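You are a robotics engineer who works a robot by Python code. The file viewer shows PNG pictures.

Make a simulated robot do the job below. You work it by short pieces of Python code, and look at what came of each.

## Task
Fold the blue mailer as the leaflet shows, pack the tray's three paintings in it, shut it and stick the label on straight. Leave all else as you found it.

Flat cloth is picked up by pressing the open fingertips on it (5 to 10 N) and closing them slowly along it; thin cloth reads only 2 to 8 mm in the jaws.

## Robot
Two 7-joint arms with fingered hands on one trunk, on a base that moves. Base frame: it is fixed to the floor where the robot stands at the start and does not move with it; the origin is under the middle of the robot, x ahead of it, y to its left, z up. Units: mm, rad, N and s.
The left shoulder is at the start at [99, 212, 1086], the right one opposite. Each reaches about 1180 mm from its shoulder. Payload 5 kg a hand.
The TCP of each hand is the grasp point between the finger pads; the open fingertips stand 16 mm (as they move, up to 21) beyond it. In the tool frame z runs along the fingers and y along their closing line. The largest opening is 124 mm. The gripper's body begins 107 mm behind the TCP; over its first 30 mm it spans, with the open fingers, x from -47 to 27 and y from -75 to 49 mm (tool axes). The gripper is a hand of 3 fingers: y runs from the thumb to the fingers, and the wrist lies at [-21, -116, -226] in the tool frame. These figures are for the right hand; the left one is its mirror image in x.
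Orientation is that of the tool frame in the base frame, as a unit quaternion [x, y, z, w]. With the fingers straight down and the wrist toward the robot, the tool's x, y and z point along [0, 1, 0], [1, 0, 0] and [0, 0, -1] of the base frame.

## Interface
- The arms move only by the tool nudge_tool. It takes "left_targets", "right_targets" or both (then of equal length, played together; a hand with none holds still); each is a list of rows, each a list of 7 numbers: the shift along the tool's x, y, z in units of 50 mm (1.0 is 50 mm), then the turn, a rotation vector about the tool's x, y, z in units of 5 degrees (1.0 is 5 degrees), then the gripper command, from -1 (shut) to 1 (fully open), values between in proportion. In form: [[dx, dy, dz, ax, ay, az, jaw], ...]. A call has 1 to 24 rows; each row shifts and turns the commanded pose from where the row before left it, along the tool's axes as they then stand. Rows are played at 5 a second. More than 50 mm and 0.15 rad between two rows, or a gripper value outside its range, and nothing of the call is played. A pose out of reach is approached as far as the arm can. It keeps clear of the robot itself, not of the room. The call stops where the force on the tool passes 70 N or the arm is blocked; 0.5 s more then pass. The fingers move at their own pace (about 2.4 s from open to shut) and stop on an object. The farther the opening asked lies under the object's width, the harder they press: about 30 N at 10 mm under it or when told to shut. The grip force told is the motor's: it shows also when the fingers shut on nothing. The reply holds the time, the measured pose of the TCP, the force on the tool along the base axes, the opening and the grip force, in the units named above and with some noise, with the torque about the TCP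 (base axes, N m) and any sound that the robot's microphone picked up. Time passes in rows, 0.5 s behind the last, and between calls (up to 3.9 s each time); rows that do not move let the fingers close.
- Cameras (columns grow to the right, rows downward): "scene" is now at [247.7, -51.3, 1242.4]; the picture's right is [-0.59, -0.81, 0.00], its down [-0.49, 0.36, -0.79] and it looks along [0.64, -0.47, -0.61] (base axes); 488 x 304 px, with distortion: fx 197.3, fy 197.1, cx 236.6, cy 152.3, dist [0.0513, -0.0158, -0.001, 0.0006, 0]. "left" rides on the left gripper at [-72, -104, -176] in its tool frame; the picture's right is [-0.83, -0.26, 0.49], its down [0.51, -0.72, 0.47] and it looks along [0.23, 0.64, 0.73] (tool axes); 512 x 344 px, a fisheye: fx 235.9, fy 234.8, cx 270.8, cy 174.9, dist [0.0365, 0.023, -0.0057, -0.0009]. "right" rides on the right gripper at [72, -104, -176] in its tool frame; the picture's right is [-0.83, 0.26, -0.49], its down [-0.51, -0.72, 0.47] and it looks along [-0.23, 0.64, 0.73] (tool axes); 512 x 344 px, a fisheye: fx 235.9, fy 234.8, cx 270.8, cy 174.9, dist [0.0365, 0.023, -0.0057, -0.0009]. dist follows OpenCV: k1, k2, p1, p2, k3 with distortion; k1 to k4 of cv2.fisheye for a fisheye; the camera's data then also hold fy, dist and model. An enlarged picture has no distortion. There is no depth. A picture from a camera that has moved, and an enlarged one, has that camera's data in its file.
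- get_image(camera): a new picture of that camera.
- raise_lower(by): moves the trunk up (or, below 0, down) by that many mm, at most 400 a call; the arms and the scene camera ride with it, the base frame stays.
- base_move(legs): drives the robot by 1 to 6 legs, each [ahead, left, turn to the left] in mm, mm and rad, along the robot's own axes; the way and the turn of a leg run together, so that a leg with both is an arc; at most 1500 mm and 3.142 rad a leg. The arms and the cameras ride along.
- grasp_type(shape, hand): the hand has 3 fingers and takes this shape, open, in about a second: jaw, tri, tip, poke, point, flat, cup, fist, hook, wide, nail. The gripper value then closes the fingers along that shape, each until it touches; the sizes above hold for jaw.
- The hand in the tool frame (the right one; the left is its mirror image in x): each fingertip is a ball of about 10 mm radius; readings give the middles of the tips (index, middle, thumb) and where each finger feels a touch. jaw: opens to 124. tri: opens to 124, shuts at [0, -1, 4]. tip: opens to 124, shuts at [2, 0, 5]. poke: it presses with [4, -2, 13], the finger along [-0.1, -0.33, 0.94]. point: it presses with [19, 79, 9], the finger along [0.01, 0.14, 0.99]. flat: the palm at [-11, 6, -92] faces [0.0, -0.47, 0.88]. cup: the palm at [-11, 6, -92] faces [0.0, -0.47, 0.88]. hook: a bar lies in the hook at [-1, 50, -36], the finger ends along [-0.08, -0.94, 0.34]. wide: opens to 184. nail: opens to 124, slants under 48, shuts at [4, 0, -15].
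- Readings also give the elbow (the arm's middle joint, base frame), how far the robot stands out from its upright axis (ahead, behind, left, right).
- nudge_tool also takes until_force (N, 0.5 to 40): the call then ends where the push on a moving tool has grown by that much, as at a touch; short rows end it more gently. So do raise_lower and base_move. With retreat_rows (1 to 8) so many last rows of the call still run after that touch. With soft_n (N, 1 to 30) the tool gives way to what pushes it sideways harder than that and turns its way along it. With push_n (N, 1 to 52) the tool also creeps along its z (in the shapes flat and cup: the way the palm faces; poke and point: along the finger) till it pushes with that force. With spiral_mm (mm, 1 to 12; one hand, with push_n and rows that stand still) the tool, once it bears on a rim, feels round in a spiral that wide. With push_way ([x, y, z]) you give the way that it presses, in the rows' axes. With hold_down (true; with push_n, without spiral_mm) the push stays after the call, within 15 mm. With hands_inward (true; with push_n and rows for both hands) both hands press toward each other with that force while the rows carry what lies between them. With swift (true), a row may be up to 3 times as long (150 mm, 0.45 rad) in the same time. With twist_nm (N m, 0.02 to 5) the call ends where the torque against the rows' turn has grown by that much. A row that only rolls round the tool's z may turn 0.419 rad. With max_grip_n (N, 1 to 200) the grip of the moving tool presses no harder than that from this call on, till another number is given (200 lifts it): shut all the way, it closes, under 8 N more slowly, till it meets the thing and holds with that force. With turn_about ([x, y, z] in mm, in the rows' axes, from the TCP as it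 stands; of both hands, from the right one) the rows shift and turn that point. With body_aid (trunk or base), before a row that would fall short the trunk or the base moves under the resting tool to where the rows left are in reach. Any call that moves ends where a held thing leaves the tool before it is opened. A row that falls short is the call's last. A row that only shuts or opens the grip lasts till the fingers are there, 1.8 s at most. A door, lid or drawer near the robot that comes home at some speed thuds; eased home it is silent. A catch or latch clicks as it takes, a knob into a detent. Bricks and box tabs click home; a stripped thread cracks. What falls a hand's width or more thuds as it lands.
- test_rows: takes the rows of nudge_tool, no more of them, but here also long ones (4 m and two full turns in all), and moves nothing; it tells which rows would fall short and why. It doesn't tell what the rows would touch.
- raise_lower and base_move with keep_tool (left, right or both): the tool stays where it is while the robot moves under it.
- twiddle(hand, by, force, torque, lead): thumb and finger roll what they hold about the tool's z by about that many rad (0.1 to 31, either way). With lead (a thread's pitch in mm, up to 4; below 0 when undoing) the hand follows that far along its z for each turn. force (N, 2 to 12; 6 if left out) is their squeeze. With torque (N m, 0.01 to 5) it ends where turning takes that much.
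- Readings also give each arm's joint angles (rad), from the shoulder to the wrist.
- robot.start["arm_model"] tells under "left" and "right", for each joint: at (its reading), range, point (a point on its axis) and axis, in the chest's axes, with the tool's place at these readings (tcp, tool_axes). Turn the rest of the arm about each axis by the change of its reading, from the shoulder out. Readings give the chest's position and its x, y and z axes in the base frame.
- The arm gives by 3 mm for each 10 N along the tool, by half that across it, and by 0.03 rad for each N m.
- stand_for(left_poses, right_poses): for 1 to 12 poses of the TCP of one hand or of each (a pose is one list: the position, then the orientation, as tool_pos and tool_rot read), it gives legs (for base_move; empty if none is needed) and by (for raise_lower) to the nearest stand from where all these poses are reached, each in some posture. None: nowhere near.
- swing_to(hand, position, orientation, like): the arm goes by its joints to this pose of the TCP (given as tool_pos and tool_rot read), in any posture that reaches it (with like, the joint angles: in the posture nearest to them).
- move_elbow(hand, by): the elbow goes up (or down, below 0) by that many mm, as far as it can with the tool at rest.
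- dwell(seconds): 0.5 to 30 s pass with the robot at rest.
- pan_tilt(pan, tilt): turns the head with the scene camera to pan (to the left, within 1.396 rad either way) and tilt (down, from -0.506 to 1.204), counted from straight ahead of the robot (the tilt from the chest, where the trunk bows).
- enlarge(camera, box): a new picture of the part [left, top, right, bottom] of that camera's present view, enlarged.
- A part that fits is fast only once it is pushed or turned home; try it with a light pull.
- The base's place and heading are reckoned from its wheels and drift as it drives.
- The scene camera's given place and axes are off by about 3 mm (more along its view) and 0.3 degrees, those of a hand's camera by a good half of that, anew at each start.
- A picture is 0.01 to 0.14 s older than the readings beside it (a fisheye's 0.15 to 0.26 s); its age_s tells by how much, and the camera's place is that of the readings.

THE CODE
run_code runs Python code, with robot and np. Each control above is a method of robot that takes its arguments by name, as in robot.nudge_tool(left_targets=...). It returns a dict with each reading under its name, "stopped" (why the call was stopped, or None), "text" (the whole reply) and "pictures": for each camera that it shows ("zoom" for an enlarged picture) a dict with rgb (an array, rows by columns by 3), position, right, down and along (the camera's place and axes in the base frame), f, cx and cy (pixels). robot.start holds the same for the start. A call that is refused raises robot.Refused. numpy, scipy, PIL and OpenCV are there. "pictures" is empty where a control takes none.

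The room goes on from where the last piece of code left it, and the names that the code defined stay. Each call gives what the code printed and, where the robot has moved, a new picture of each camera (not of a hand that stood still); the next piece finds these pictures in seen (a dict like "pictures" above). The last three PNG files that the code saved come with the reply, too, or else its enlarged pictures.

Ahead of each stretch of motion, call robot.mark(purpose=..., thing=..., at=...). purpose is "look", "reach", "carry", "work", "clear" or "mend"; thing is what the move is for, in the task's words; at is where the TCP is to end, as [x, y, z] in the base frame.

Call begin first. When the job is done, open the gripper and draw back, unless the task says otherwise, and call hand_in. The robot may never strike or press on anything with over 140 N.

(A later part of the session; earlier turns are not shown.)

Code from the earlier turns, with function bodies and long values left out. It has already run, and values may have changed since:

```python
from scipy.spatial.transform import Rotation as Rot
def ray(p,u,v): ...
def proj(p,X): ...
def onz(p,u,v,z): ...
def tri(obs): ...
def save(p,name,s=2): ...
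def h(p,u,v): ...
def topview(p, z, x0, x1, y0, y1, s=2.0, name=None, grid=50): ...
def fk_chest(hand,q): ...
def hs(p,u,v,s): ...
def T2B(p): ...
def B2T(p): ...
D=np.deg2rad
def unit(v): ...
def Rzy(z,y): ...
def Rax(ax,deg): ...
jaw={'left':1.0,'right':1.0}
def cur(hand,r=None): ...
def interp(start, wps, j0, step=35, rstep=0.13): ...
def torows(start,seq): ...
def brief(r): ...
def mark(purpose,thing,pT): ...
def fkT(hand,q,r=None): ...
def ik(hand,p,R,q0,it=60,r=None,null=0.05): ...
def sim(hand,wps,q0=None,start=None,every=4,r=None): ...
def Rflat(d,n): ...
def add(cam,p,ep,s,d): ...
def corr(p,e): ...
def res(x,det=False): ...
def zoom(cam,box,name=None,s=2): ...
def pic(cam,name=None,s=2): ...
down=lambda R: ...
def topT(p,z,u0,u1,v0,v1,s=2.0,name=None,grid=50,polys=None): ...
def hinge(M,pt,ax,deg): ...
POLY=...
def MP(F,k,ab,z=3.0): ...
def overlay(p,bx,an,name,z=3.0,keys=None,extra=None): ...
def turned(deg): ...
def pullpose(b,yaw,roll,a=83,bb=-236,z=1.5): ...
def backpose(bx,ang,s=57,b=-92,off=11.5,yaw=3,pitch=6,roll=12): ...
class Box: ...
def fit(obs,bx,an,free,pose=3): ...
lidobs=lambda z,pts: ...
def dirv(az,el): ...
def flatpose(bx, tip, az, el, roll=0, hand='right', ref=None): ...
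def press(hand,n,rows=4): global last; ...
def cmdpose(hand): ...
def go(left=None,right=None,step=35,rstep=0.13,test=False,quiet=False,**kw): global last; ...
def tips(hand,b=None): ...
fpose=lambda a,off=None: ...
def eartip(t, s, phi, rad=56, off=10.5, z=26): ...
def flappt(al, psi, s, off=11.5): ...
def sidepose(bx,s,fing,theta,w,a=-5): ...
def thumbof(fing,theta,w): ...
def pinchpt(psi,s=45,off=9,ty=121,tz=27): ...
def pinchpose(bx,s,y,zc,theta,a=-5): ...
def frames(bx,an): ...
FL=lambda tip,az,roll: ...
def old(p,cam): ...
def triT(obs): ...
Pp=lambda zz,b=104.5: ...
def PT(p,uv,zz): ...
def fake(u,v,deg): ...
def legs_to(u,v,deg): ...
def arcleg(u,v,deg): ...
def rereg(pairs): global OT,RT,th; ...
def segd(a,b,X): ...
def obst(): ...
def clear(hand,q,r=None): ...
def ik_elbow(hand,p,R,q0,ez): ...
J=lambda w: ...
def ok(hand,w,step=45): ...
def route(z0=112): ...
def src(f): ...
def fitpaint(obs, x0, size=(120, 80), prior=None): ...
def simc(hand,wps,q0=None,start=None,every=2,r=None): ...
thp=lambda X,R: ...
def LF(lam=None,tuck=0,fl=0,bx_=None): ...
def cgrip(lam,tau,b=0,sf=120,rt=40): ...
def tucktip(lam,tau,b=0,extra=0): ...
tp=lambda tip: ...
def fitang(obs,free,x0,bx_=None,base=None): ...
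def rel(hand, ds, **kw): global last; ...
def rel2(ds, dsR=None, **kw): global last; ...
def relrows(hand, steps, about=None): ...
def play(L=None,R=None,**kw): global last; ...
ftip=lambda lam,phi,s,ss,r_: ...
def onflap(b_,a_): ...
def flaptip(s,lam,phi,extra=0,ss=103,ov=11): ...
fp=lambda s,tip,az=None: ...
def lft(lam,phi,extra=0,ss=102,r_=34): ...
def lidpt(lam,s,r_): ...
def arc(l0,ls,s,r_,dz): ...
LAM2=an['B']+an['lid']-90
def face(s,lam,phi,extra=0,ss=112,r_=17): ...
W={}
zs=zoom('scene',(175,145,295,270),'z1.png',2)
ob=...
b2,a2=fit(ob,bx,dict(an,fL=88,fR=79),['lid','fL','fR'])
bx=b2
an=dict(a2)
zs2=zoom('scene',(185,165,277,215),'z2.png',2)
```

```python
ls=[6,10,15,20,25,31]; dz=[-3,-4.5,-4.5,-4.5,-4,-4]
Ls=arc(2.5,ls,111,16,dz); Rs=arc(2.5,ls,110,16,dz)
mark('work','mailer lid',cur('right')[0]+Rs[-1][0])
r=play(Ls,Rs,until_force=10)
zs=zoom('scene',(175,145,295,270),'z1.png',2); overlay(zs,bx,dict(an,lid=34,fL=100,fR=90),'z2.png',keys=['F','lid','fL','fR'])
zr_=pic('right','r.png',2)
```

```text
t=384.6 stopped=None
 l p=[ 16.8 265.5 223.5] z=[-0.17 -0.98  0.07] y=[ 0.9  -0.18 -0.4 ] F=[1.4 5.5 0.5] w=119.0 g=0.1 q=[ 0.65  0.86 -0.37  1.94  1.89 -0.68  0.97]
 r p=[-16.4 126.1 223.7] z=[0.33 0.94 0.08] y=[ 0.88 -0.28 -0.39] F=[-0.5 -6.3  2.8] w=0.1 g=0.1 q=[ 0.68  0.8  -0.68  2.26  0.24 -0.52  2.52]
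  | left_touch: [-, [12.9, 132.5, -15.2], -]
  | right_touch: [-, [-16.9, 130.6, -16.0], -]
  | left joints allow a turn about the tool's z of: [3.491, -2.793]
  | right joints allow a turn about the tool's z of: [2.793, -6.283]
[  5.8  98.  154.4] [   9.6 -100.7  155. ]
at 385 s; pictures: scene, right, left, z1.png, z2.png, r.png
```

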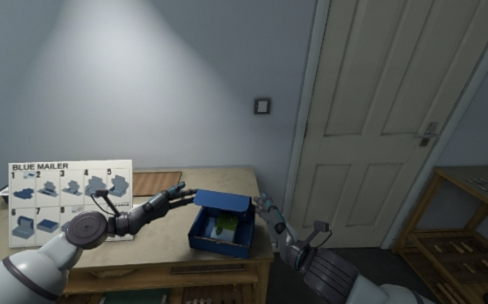

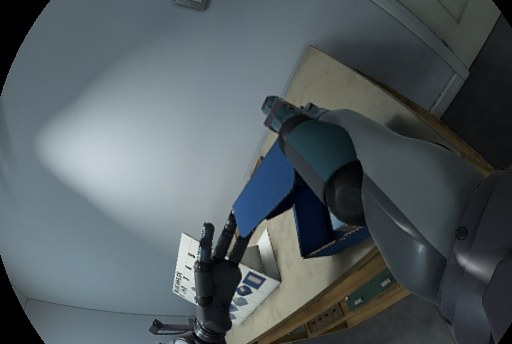

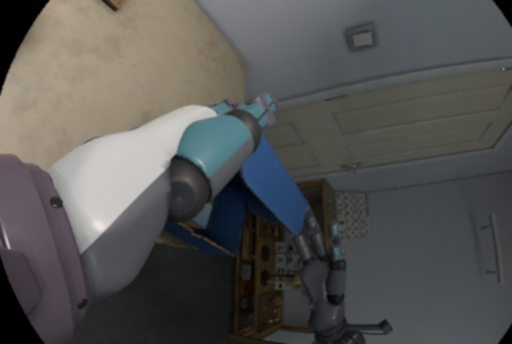

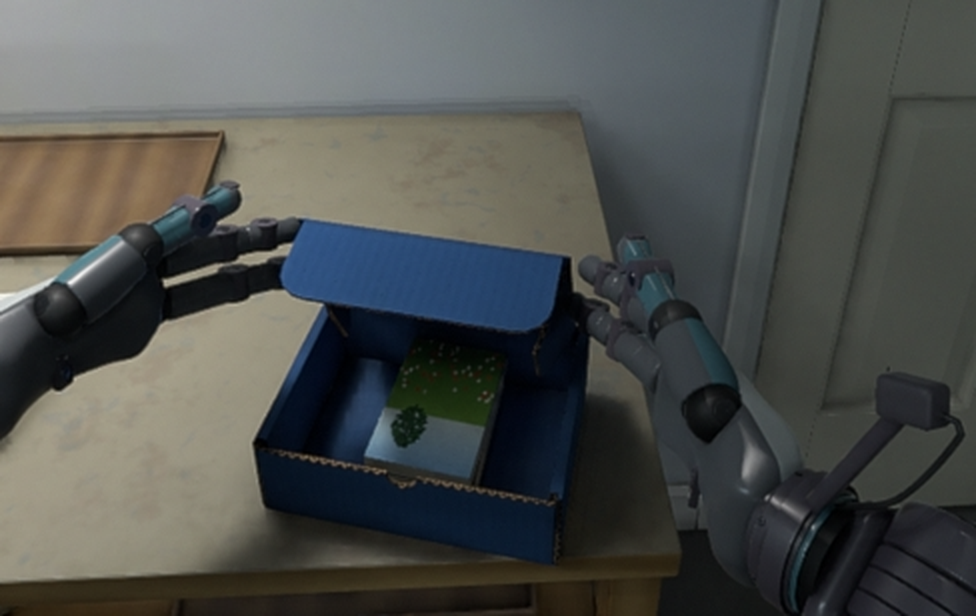

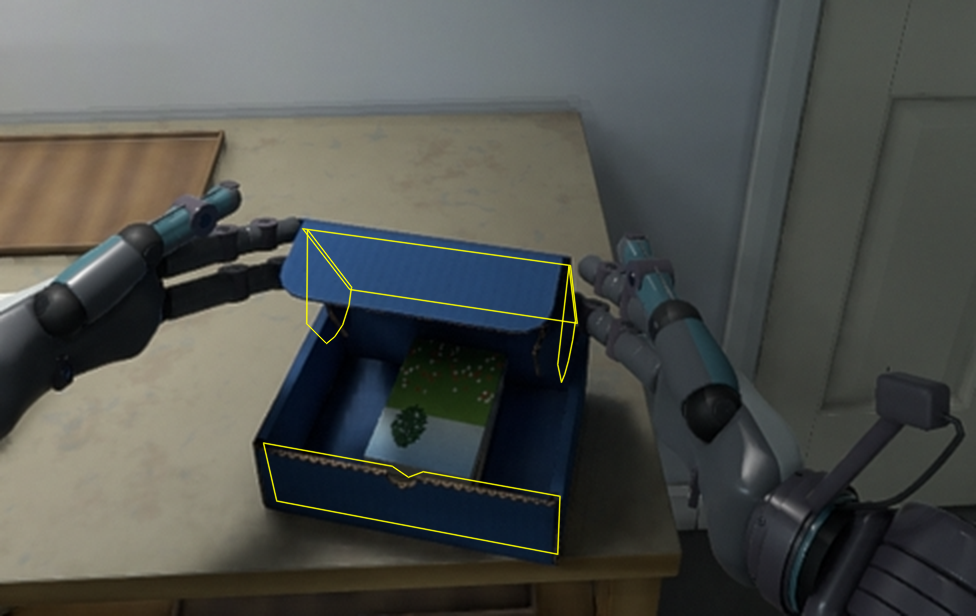

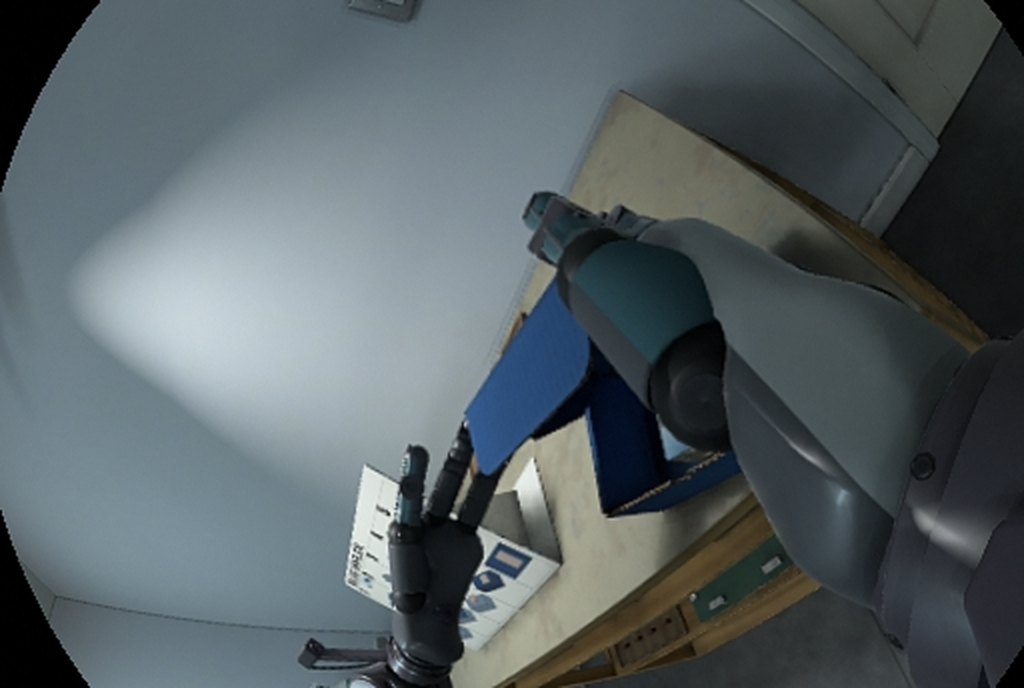

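```python
zs2=zoom('scene',(185,178,277,228),'z2.png',2)
```

```text
at 385 s; pictures: z2.png
```

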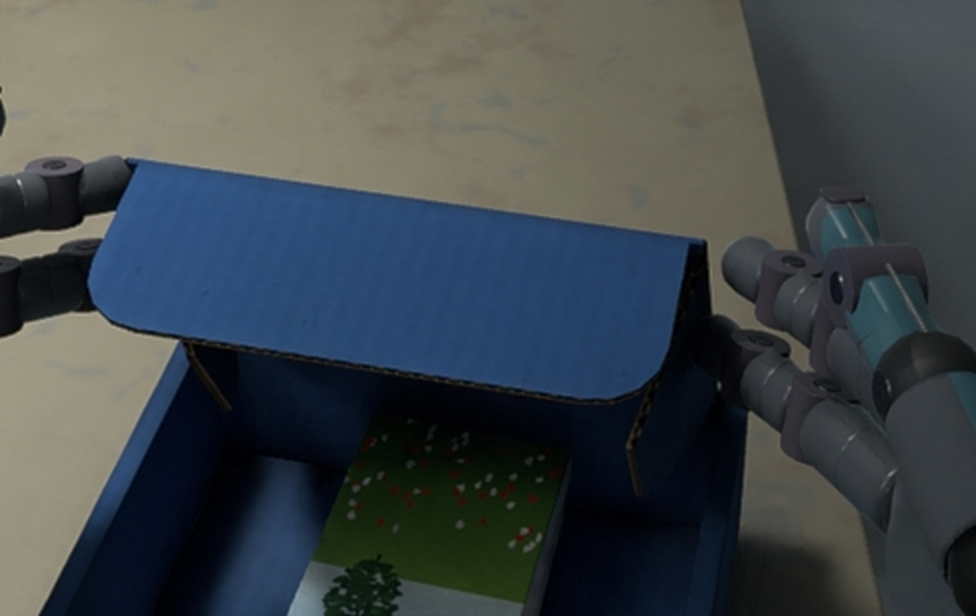

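```python
ob=[(zs2,(194,360),'fL',(268,158.5)),(zs2,(630,447),'fR',(268,-158.5)),(zs2,(228,409),'fL',(212,158.5)),(zs2,(639,493),'fR',(212,-158.5)),(zs2,(127,158),'lid',(295,98.5),0),(zs2,(706,240),'lid',(295,-98.5),0),(zs2,(610,401),'tuck',(360,-73)),
(zs,(265,507),'base',(-78,109),0),(zs,(556,563),'base',(-78,-109),0),(zs,(253,441),'base',(-79,109),72),(zs,(562,499),'base',(-79,-109),72)]
b2,a2=fit(ob,bx,dict(an,lid=31,fL=115,fR=105),['lid','fL','fR','tuck']); onflap(b2,a2)
```

```text
box 97.5 172.6 -14.45 [] {'lid': 31.6, 'fL': 117.0, 'fR': 103.7, 'tuck': 69.9} res [ -1.   1.   1.  -2.   2.   2.   1.  -2.   2.   2.   5.  -2. -14.   0.   3.   2.   4.   1.   3.   3.   1.  -1.]
left s 136.7 r -1.4 off -10.9
left s 106.5 r 19.8 off -9.3
right s 134.6 r -1.4 off -13.0
right s 105.4 r 17.5 off -8.0
at 385 s; pictures: none, as the robot has not moved
```

```python
bx=b2; an=dict(a2); TUCK0=69.5
ls=[34,40,46,52,58,64]; dz=[-0.5]*6
Ls=[(d+bx.R[:,1]*1.0,R_) for d,R_ in arc(28.6,ls,106.5,20,dz)]; Rs=arc(28.6,ls,105.4,18,dz)
mark('work','mailer lid',cur('right')[0]+Rs[-1][0])
r=play(Ls,Rs,until_force=10)
zs=zoom('scene',(175,155,295,280),'z1.png',2); overlay(zs,bx,dict(an,lid=65),'z2.png',keys=['F','lid','tuck'])
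zr_=pic('right','r.png',2)
```

```text
t=388.0 stopped=None
 l p=[-19.5 274.4 168.7] z=[-0.18 -0.98  0.08] y=[ 0.89 -0.2  -0.4 ] F=[ 0.3  0.5 -0.2] w=0.0 g=0.1 q=[ 0.51  0.83 -0.31  1.94  1.96 -0.7   0.82]
 r p=[-54.5 138.7 169.1] z=[0.31 0.95 0.09] y=[ 0.88 -0.25 -0.4 ] F=[ 0.4 -0.2 -0.1] w=0.1 g=0.1 q=[ 0.53  0.77 -0.67  2.25  0.15 -0.42  2.5 ]
  | left joints allow a turn about the tool's z of: [3.316, -2.793]
  | right joints allow a turn about the tool's z of: [2.793, -6.283]
[-31.3  87.7 103.6] [-26.4 -95.  100.3]
at 388 s; pictures: scene, right, left, z1.png, z2.png, r.png
```

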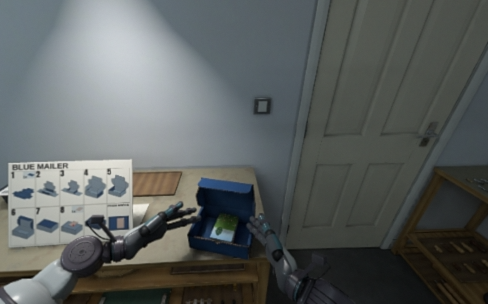

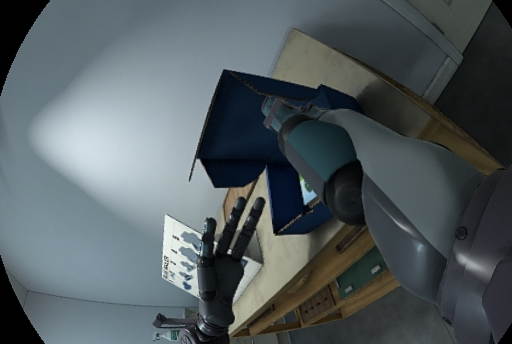

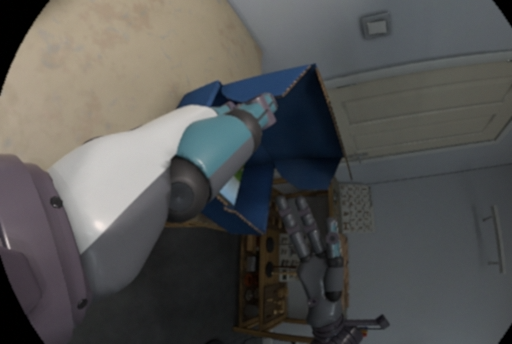

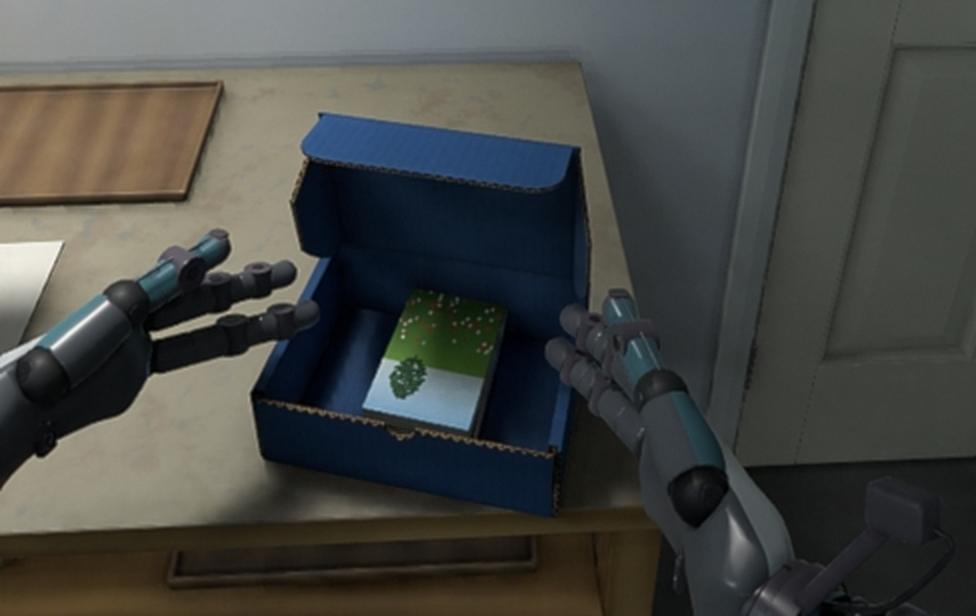

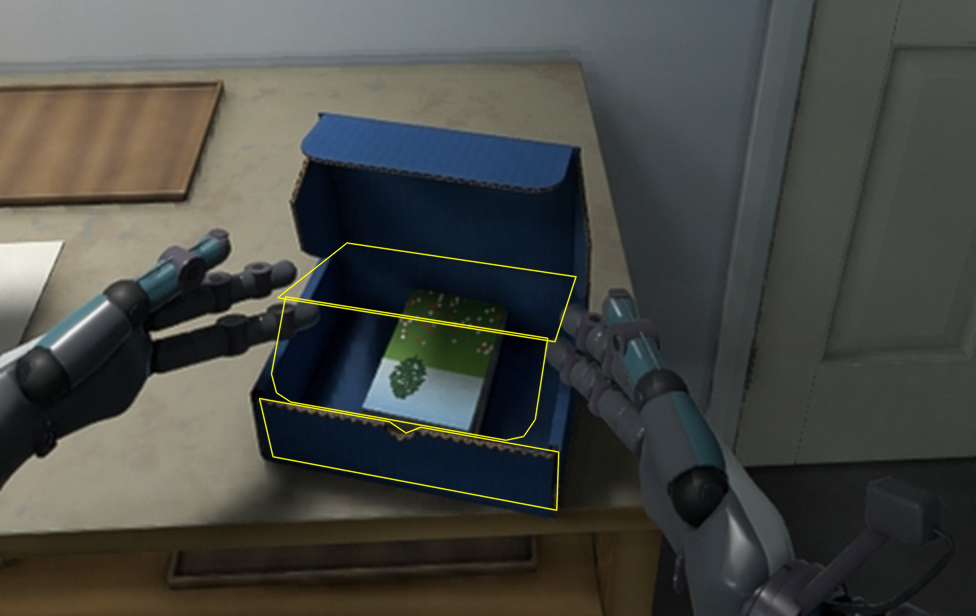

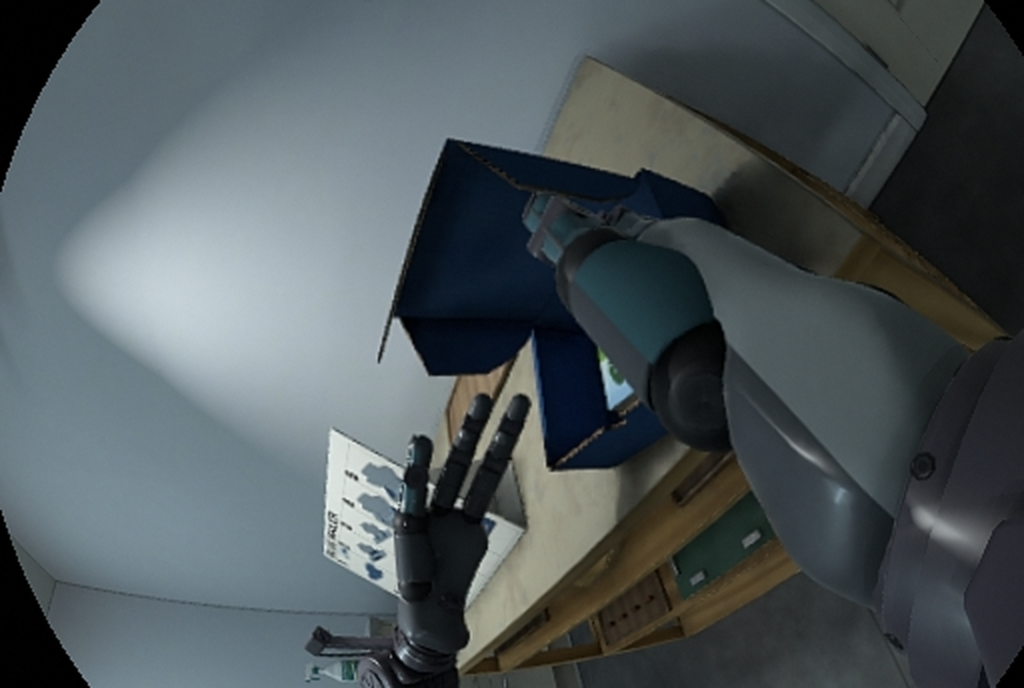

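```python
zs2=zoom('scene',(185,170,277,222),'z2.png',2)
zr_=zoom('right',(180,60,380,260),'z3.png',2)
zl=zoom('left',(170,50,370,250),'z1.png',2)
```

```text
at 388 s; pictures: z2.png, z3.png, z1.png
```

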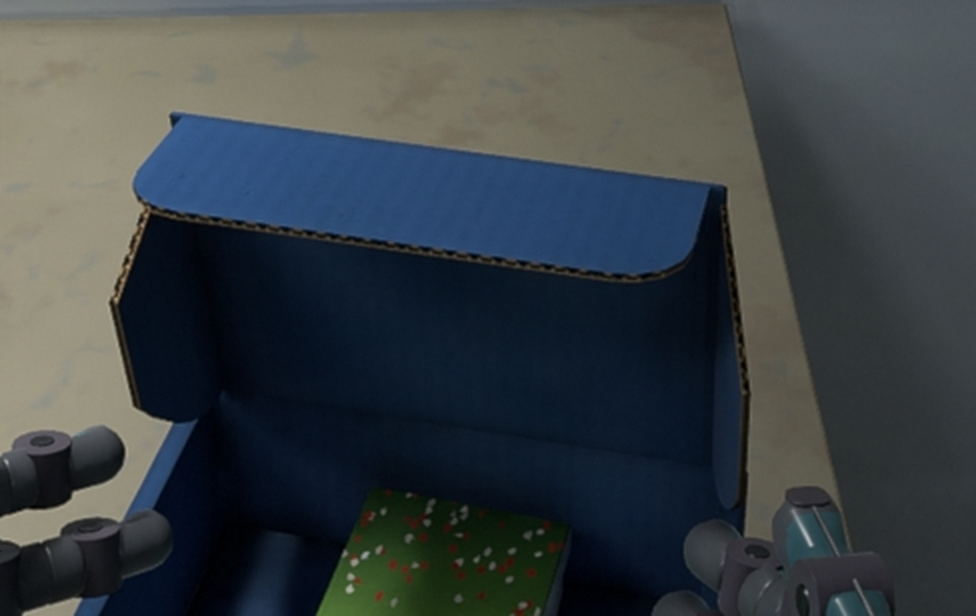

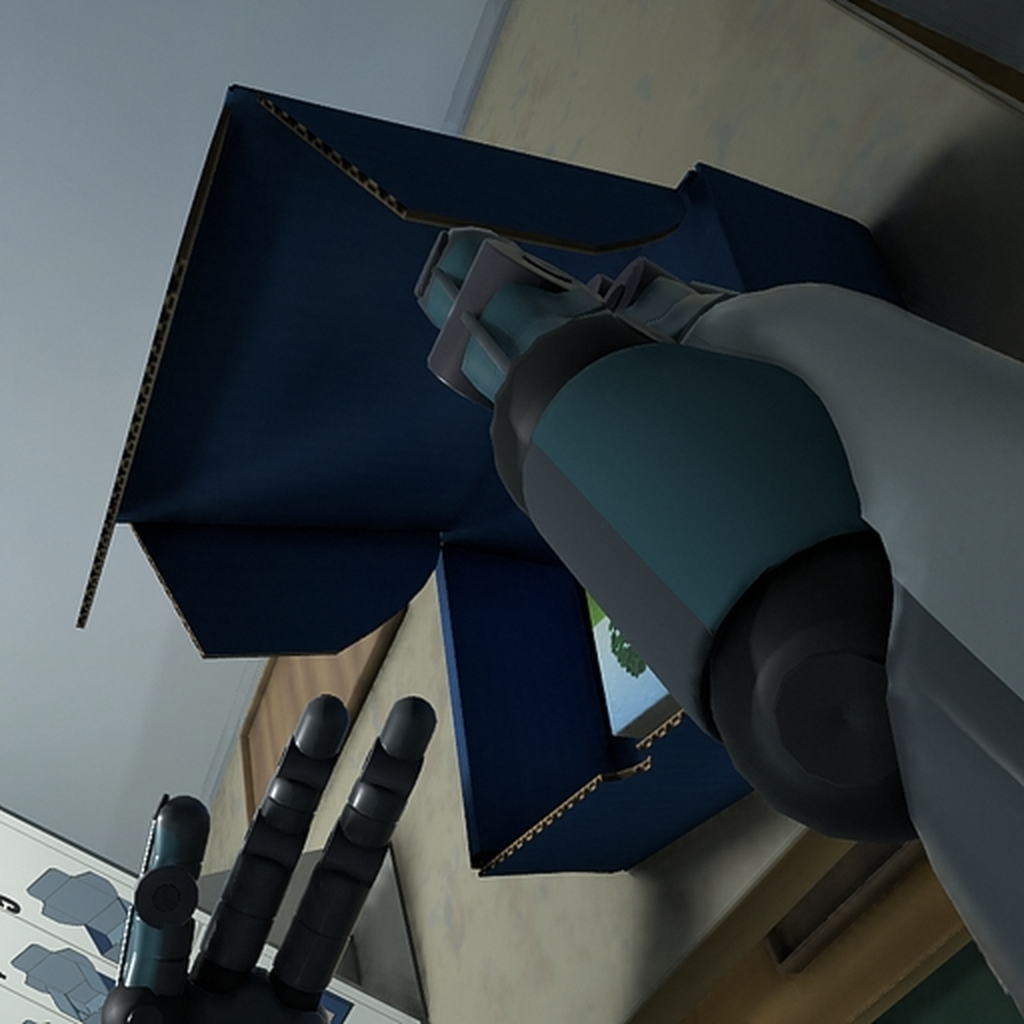

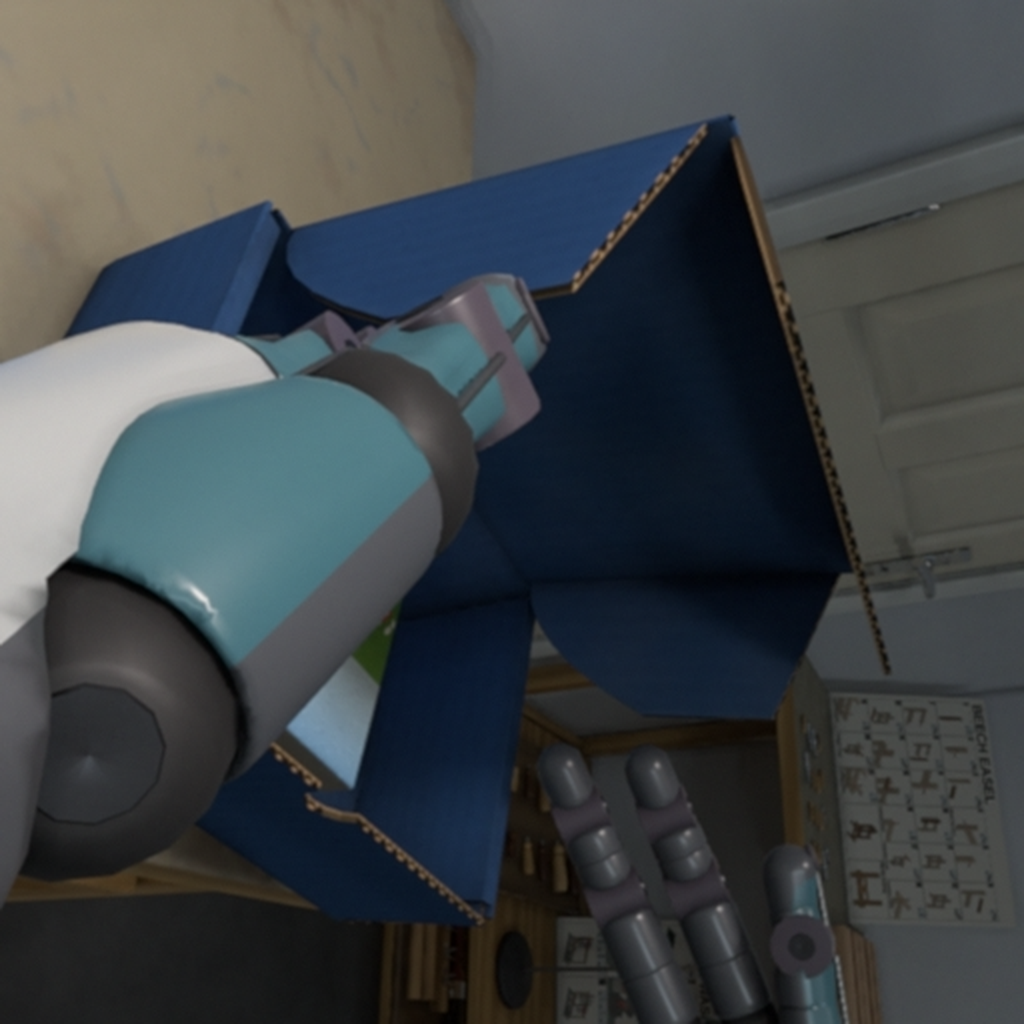

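```python
ob=[(zs2,(113,302),'fL',(268,158.5)),(zs2,(747,391),'fR',(268,-158.5)),(zs2,(136,405),'fL',(212,158.5)),(zs2,(742,485),'fR',(212,-158.5)),(zs2,(171,113),'lid',(295,98.5),0),(zs2,(726,186),'lid',(295,-98.5),0),(zs2,(628,278),'tuck',(360,-73)),
(zs,(262,459),'base',(-78,109),0),(zs,(555,515),'base',(-78,-109),0),(zs,(250,394),'base',(-79,109),72),(zs,(561,451),'base',(-79,-109),72)]
b2,a2=fit(ob,bx,dict(an,lid=12,fL=80,fR=75),['lid','fL','fR','tuck'])
overlay(zr_,b2,a2,'z3.png',keys=['lid','fL','fR','tuck','F','B','Lr','Rr'] if 'Lr' in POLY else ['lid','fL','fR','tuck','F','B'])
zA=zoom('scene',(195,195,222,212),'z1.png',2)
zB=zoom('scene',(240,200,267,217),'z2.png',2)
print(POLY.keys())
```

```text
box 98.0 173.7 -14.58 [] {'lid': 12.5, 'fL': 84.2, 'fR': 73.0, 'tuck': 70.6} res [-1. -0. -0. -4.  1.  1.  0.  7.  1.  0.  2. -3. -7. -0.  3.  0.  3.  1.  3. -0.  1. -2.]
dict_keys(['base', 'F', 'B', 'lid', 'tuck', 'L', 'Lr', 'Li', 'eFL', 'eBL', 'fL', 'R', 'Rr', 'Ri', 'eFR', 'eBR', 'fR'])
at 388 s; pictures: z3.png, z1.png, z2.png
```

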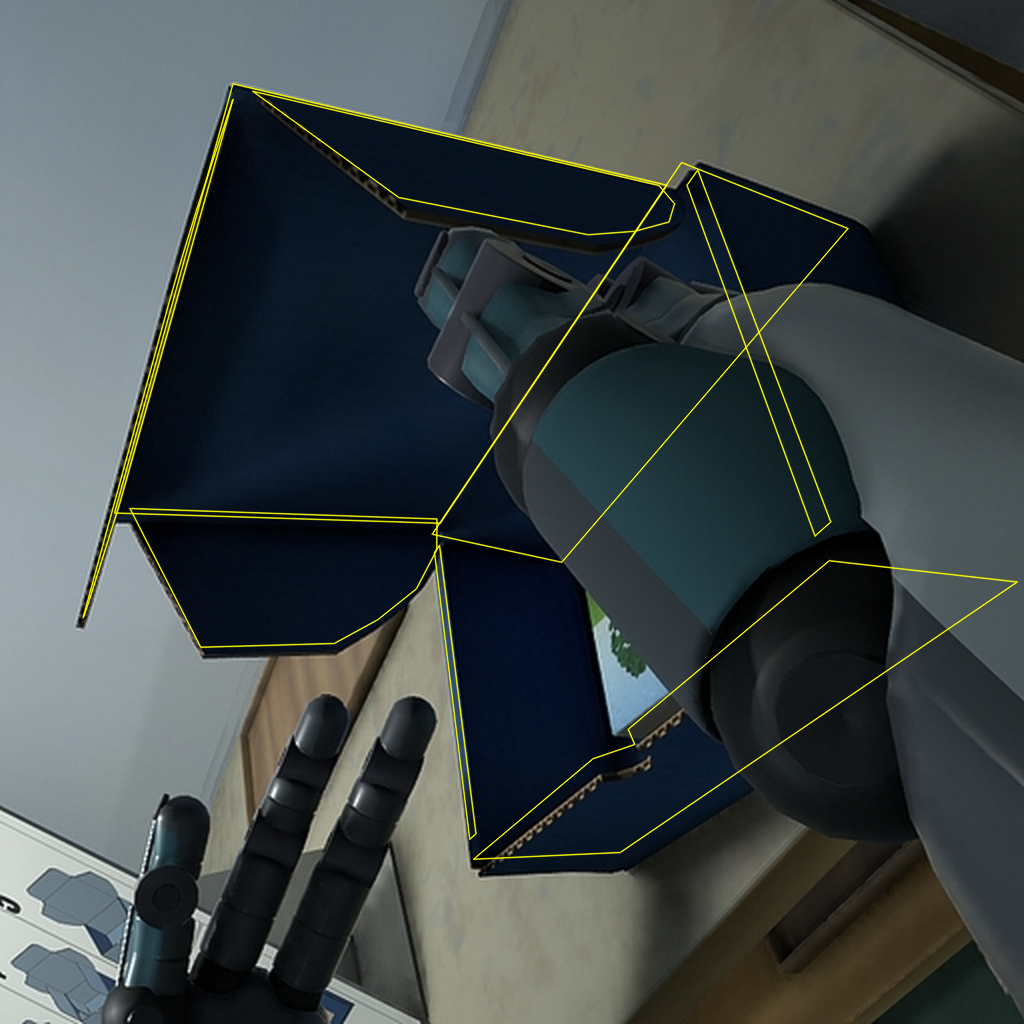

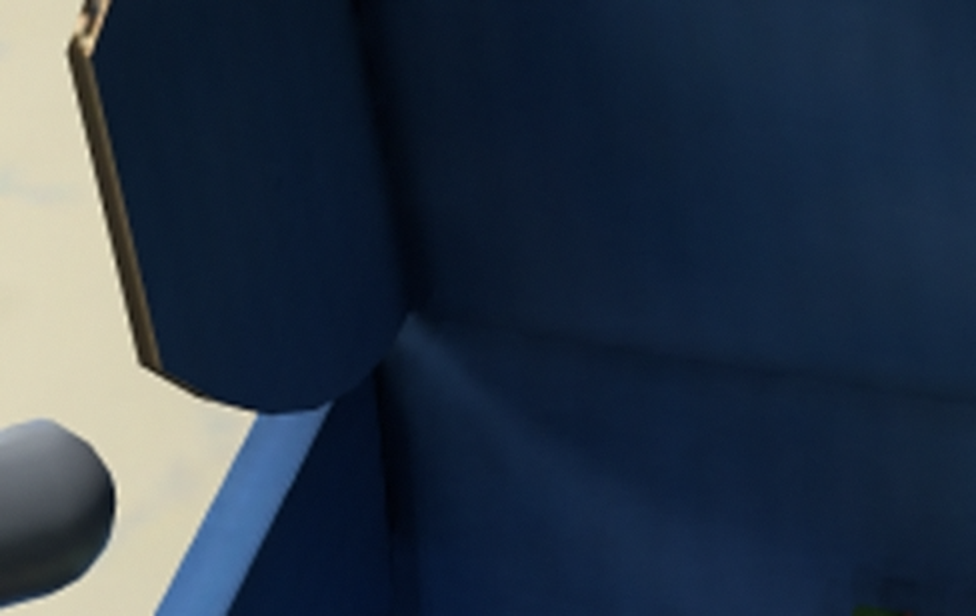

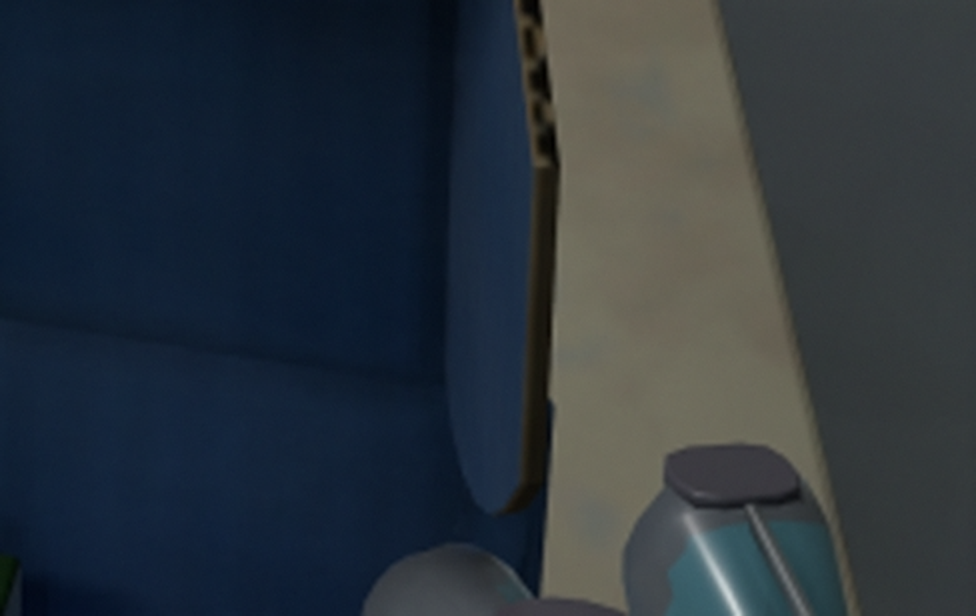

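```python
bx=b2; an=dict(a2); LAM3=an['B']+an['lid']-90
def lp(Fc,thd,w,n=None):
    t=D(thd); R=bx.R@Rzy(np.array([np.sin(t),0,-np.cos(t)]),np.array([np.cos(t),0,np.sin(t)]))
    return (bx.P(np.array(Fc,float))-R@np.array([4,w/2+9,5]),R,J(w),n)
def onlid(lam,s,extra=0,b=0): return bx.inv(MP(LF(lam,0,0),'lid',(147+s,b),-8.5-extra))
def ontuck(lam,tau,r_,extra=0,b=0): return bx.inv(MP(LF(lam,tau,0),'tuck',(295+r_,b),-9-extra))
def cg(Fc,Tc,n=None):
    d=np.array(Fc)-np.array(Tc); return lp(Fc,np.degrees(np.arctan2(d[2],d[0]))-np.degrees(np.arctan2(1.5,np.hypot(d[0],d[2])))*-1,np.hypot(d[0],d[2])-19.5,n)
F0=onlid(LAM3,132,6); print(F0)
pl_,Rl_=cur('left'); print(bx.inv(pl_))
end=lp(F0,5,104)
mid=Rot.from_matrix(Rl_)*Rot.from_rotvec(0.7*Rot.from_matrix(Rl_.T@end[1]).as_rotvec())
wl=[(bx.P((-115,45,245)),mid.as_matrix(),1.0),lp(F0+[-25,5,50],5,110),lp(F0+[3,0,30],5,106,2),lp(F0,5,104,2)]
t=tips('right',bx)[1]
fr=lambda lam,phi,e=0,n=1,ss=100,r_=45:fp(-1,face(-1,lam,phi,extra=e,ss=ss,r_=r_),25)+(None,n)
wr=[fp(-1,t+[0,-40,25],27)+(None,4),fp(-1,face(-1,LAM3,73,extra=20,ss=100,r_=45)+[-10,0,0],25)+(None,5),fr(LAM3,73,5,3)]
full=wl+[lp(onlid(35,130),8,95),lp(onlid(58,125),15,75),cg(onlid(58,125),ontuck(58,102,52)),cg(onlid(70,125),ontuck(70,98,36)),lp(onlid(90,125),25,70)]
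for w_ in full: print(np.round(bx.inv(w_[0])),np.round(w_[1][:,2],2),round((w_[2]+1)*62))
simc('left',full,every=3)
go(left=full,test=True); go(right=wr+[fr(30,90),fr(50,92)],test=True)
```

```text
[ 74.36   -0.    204.534]
[-139.027   67.856  168.7  ]
[-115.   45.  245.] [-0.11 -0.46 -0.88] 124
[-15.   1. 254.] [ 0.08 -0.02 -1.  ] 110
[ 15.  -4. 234.] [ 0.08 -0.02 -1.  ] 106
[ 13.  -4. 204.] [ 0.08 -0.02 -1.  ] 104
[-43.  -4. 181.] [ 0.13 -0.04 -0.99] 95
[-67.  -4. 139.] [ 0.25 -0.07 -0.97] 75
[-49.  -4. 129.] [ 0.62 -0.16 -0.77] 47
[-57.  -4. 110.] [ 0.63 -0.16 -0.76] 36
[-87.  -4.  68.] [ 0.41 -0.11 -0.91] 70
2 [-14. 265. 194.] q [ 0.73  0.97 -0.46  2.04  1.63 -0.75  0.99] err 0.0 (array([117., 185.]), array([-429.,  756.,  209.]))
5 [ -8. 256. 220.] q [ 0.97  0.99 -0.59  2.13  1.31 -0.97  1.1 ] err 0.0 (array([107., 224.]), array([-374.,  756.,  247.]))
8 [ -2. 246. 245.] q [ 1.22  0.93 -0.74  2.2   1.08 -1.25  1.1 ] err 0.0 (array([120., 273.]), array([-311.,  735.,  279.]))
11 [ 62. 195. 252.] q [ 1.51  0.73 -1.02  2.08  0.84 -1.45  1.01] err 0.0 (array([ 96., 315.]), array([-211.,  658.,  318.]))
14 [112. 166. 234.] q [ 1.62  0.64 -1.18  1.94  0.76 -1.42  0.98] err 0.0 (array([ 70., 297.]), array([-176.,  619.,  342.]))
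17 [ 83. 174. 193.] q [ 1.57  0.7  -1.25  2.03  0.67 -1.37  1.06] err 0.0 (array([ 35., 303.]), array([-194.,  641.,  330.]))
20 [ 33. 187. 139.] q [ 1.44  0.79 -1.31  2.2   0.36 -1.3   1.21] err 0.0 (array([ 52., 323.]), array([-239.,  677.,  293.]))
23 [ 50. 182. 129.] q [ 1.21  0.81 -1.32  2.21 -0.31 -1.13  1.41] err 0.0 (array([ 74., 320.]), array([-291.,  688.,  232.]))
26 [ 13. 192.  68.] q [ 1.2   0.82 -1.32  2.21 -0.06 -1.18  1.31] err 0.0 (array([ 99., 312.]), array([-295.,  689.,  229.]))
30 rows: every row is in reach
14 rows: every row is in reach
at 388 s; pictures: scene
```

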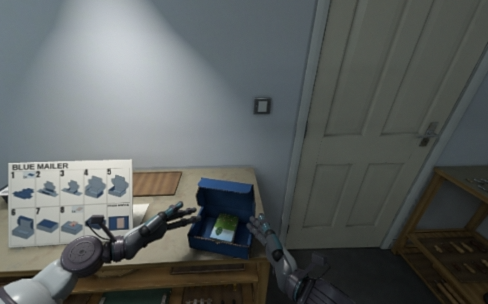

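```python
wl=[(bx.P((-115,45,260)),mid.as_matrix(),1.0),lp(F0+[-25,5,56],5,110),lp(F0+[3,0,32],5,106,2),lp(F0,5,104,2)]
mark('mend','mailer lid',wl[-1][0])
last=robot.grasp_type(shape='jaw',hand='left'); jaw['left']=1.0
r=go(left=wl,right=wr)
print(tips('left',bx),tips('right',bx)[1],F0)
zs=zoom('scene',(175,150,295,275),'z1.png',2); overlay(zs,bx,an,'z1.png',keys=['F','lid','tuck'])
zr_=pic('right','r.png',2); pl=pic('left','l.png',2)
```

```text
t=393.2 stopped=None
 l p=[111.  167.6 203.7] z=[ 0.09 -0.02 -1.  ] y=[ 0.96 -0.25  0.09] F=[ 0.1 -0.4  0.3] w=110.5 g=0.0 q=[ 1.44  0.6  -1.03  1.94  0.64 -1.46  0.89]
 r p=[ -8.8 106.7 231.8] z=[0.36 0.93 0.08] y=[ 0.87 -0.3  -0.4 ] F=[ 0.2 -0.2  0.1] w=0.1 g=0.1 q=[ 0.66  0.82 -0.64  2.26  0.25 -0.53  2.53]
  | left joints allow a turn about the tool's z of: [3.84, -1.92]
  | right joints allow a turn about the tool's z of: [2.793, -6.283]
[[ 76.3 -11.1 203.4]
 [ 76.4  13.1 204.7]
 [-46.4  -2.2 194.2]] [  24.5 -122.5  163.4] [ 74.36   -0.    204.534]
at 393 s; pictures: scene, right, left, z1.png, r.png, l.png
```

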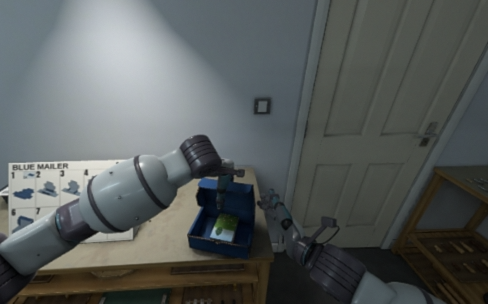

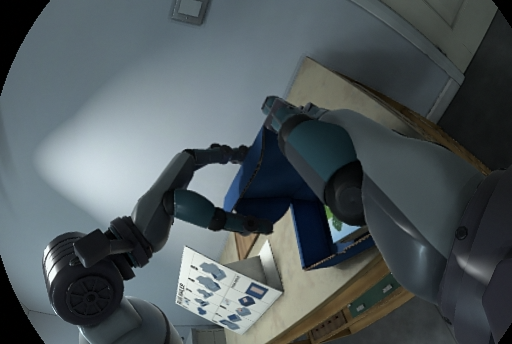

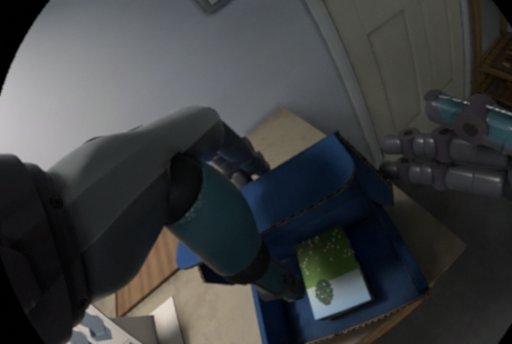

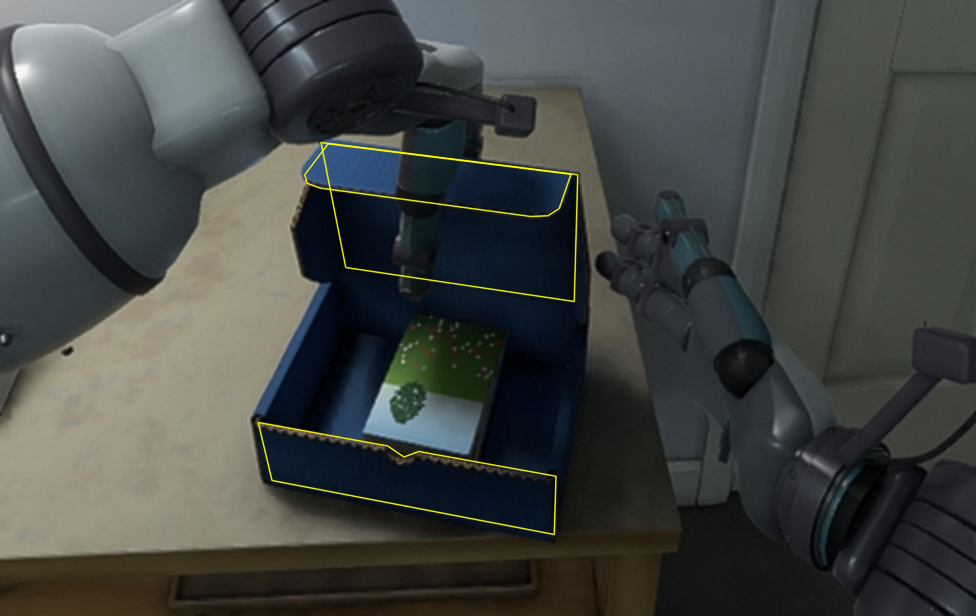

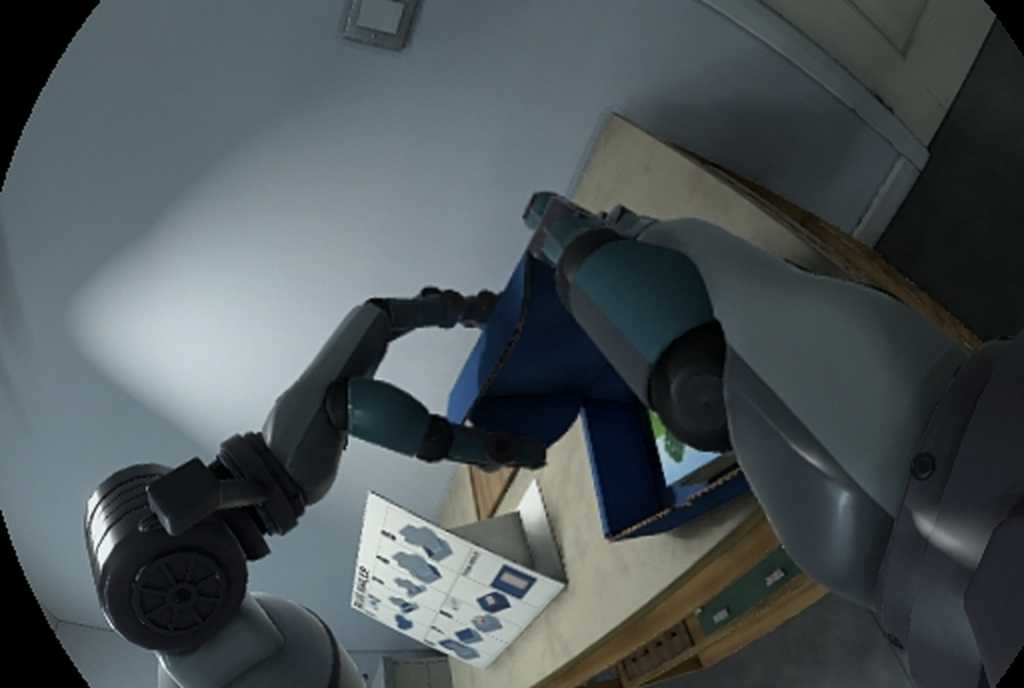

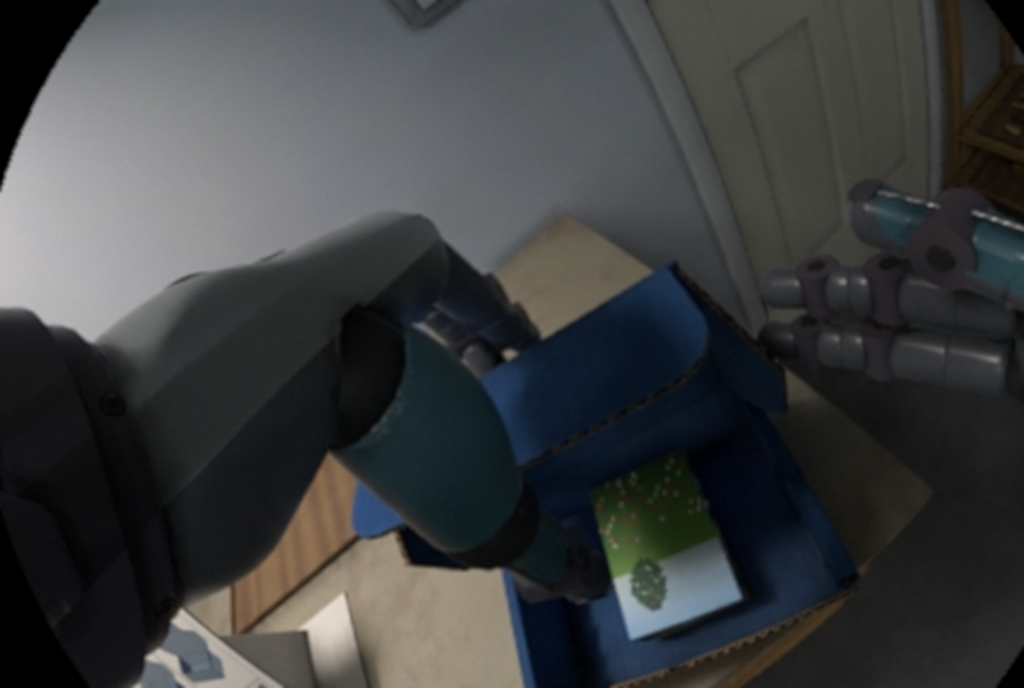

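```python
S_=[(9.5,132,5,104,77,0),(14,131,5,104,82,-1),(19,130,6,104,87,-1.5),(24,129,6,104,90,-2),(30,128,7,100,92,-2),(36,127,8,95,93,-2)]
wl=[lp(onlid(l,s),t_,w_,1) for l,s,t_,w_,f,e in S_]; wr=[fr(l,f,e) for l,s,t_,w_,f,e in S_]
mark('work','mailer lid',wl[-1][0])
r=go(left=wl,right=wr,until_force=7)
print(tips('left',bx),tips('right',bx)[1])
zs=zoom('scene',(175,150,295,275),'z1.png',2); overlay(zs,bx,dict(an,lid=39),'z1.png',keys=['F','lid','tuck'])
zr_=zoom('right',(150,90,390,330),'r.png',2); pl=pic('left','l.png',2)
```

```text
t=396.5 stopped=None
 l p=[ 53.8 178.9 179.5] z=[ 0.13 -0.04 -0.99] y=[ 0.96 -0.25  0.14] F=[ 1.1 -0.4  1.2] w=95.2 g=0.0 q=[ 1.36  0.68 -1.05  2.11  0.55 -1.46  0.98]
 r p=[-39.7 139.2 193.3] z=[0.37 0.93 0.09] y=[ 0.87 -0.31 -0.39] F=[ 0.2 -1.   1. ] w=0.1 g=0.0 q=[ 0.55  0.73 -0.65  2.28  0.11 -0.53  2.52]
  | left_touch: [-, [14.8, 49.9, 8.0], -]
  | right_touch: [-, [-16.1, 131.3, -14.8], -]
  | left joints allow a turn about the tool's z of: [4.014, -1.745]
  | right joints allow a turn about the tool's z of: [2.793, -6.283]
[[  15.6  -14.8  184.2]
 [  14.3   10.4  183.4]
 [-101.4   -6.8  168.3]] [-13.3 -99.9 125.9]
at 396 s; pictures: scene, right, left, z1.png, r.png, l.png
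```

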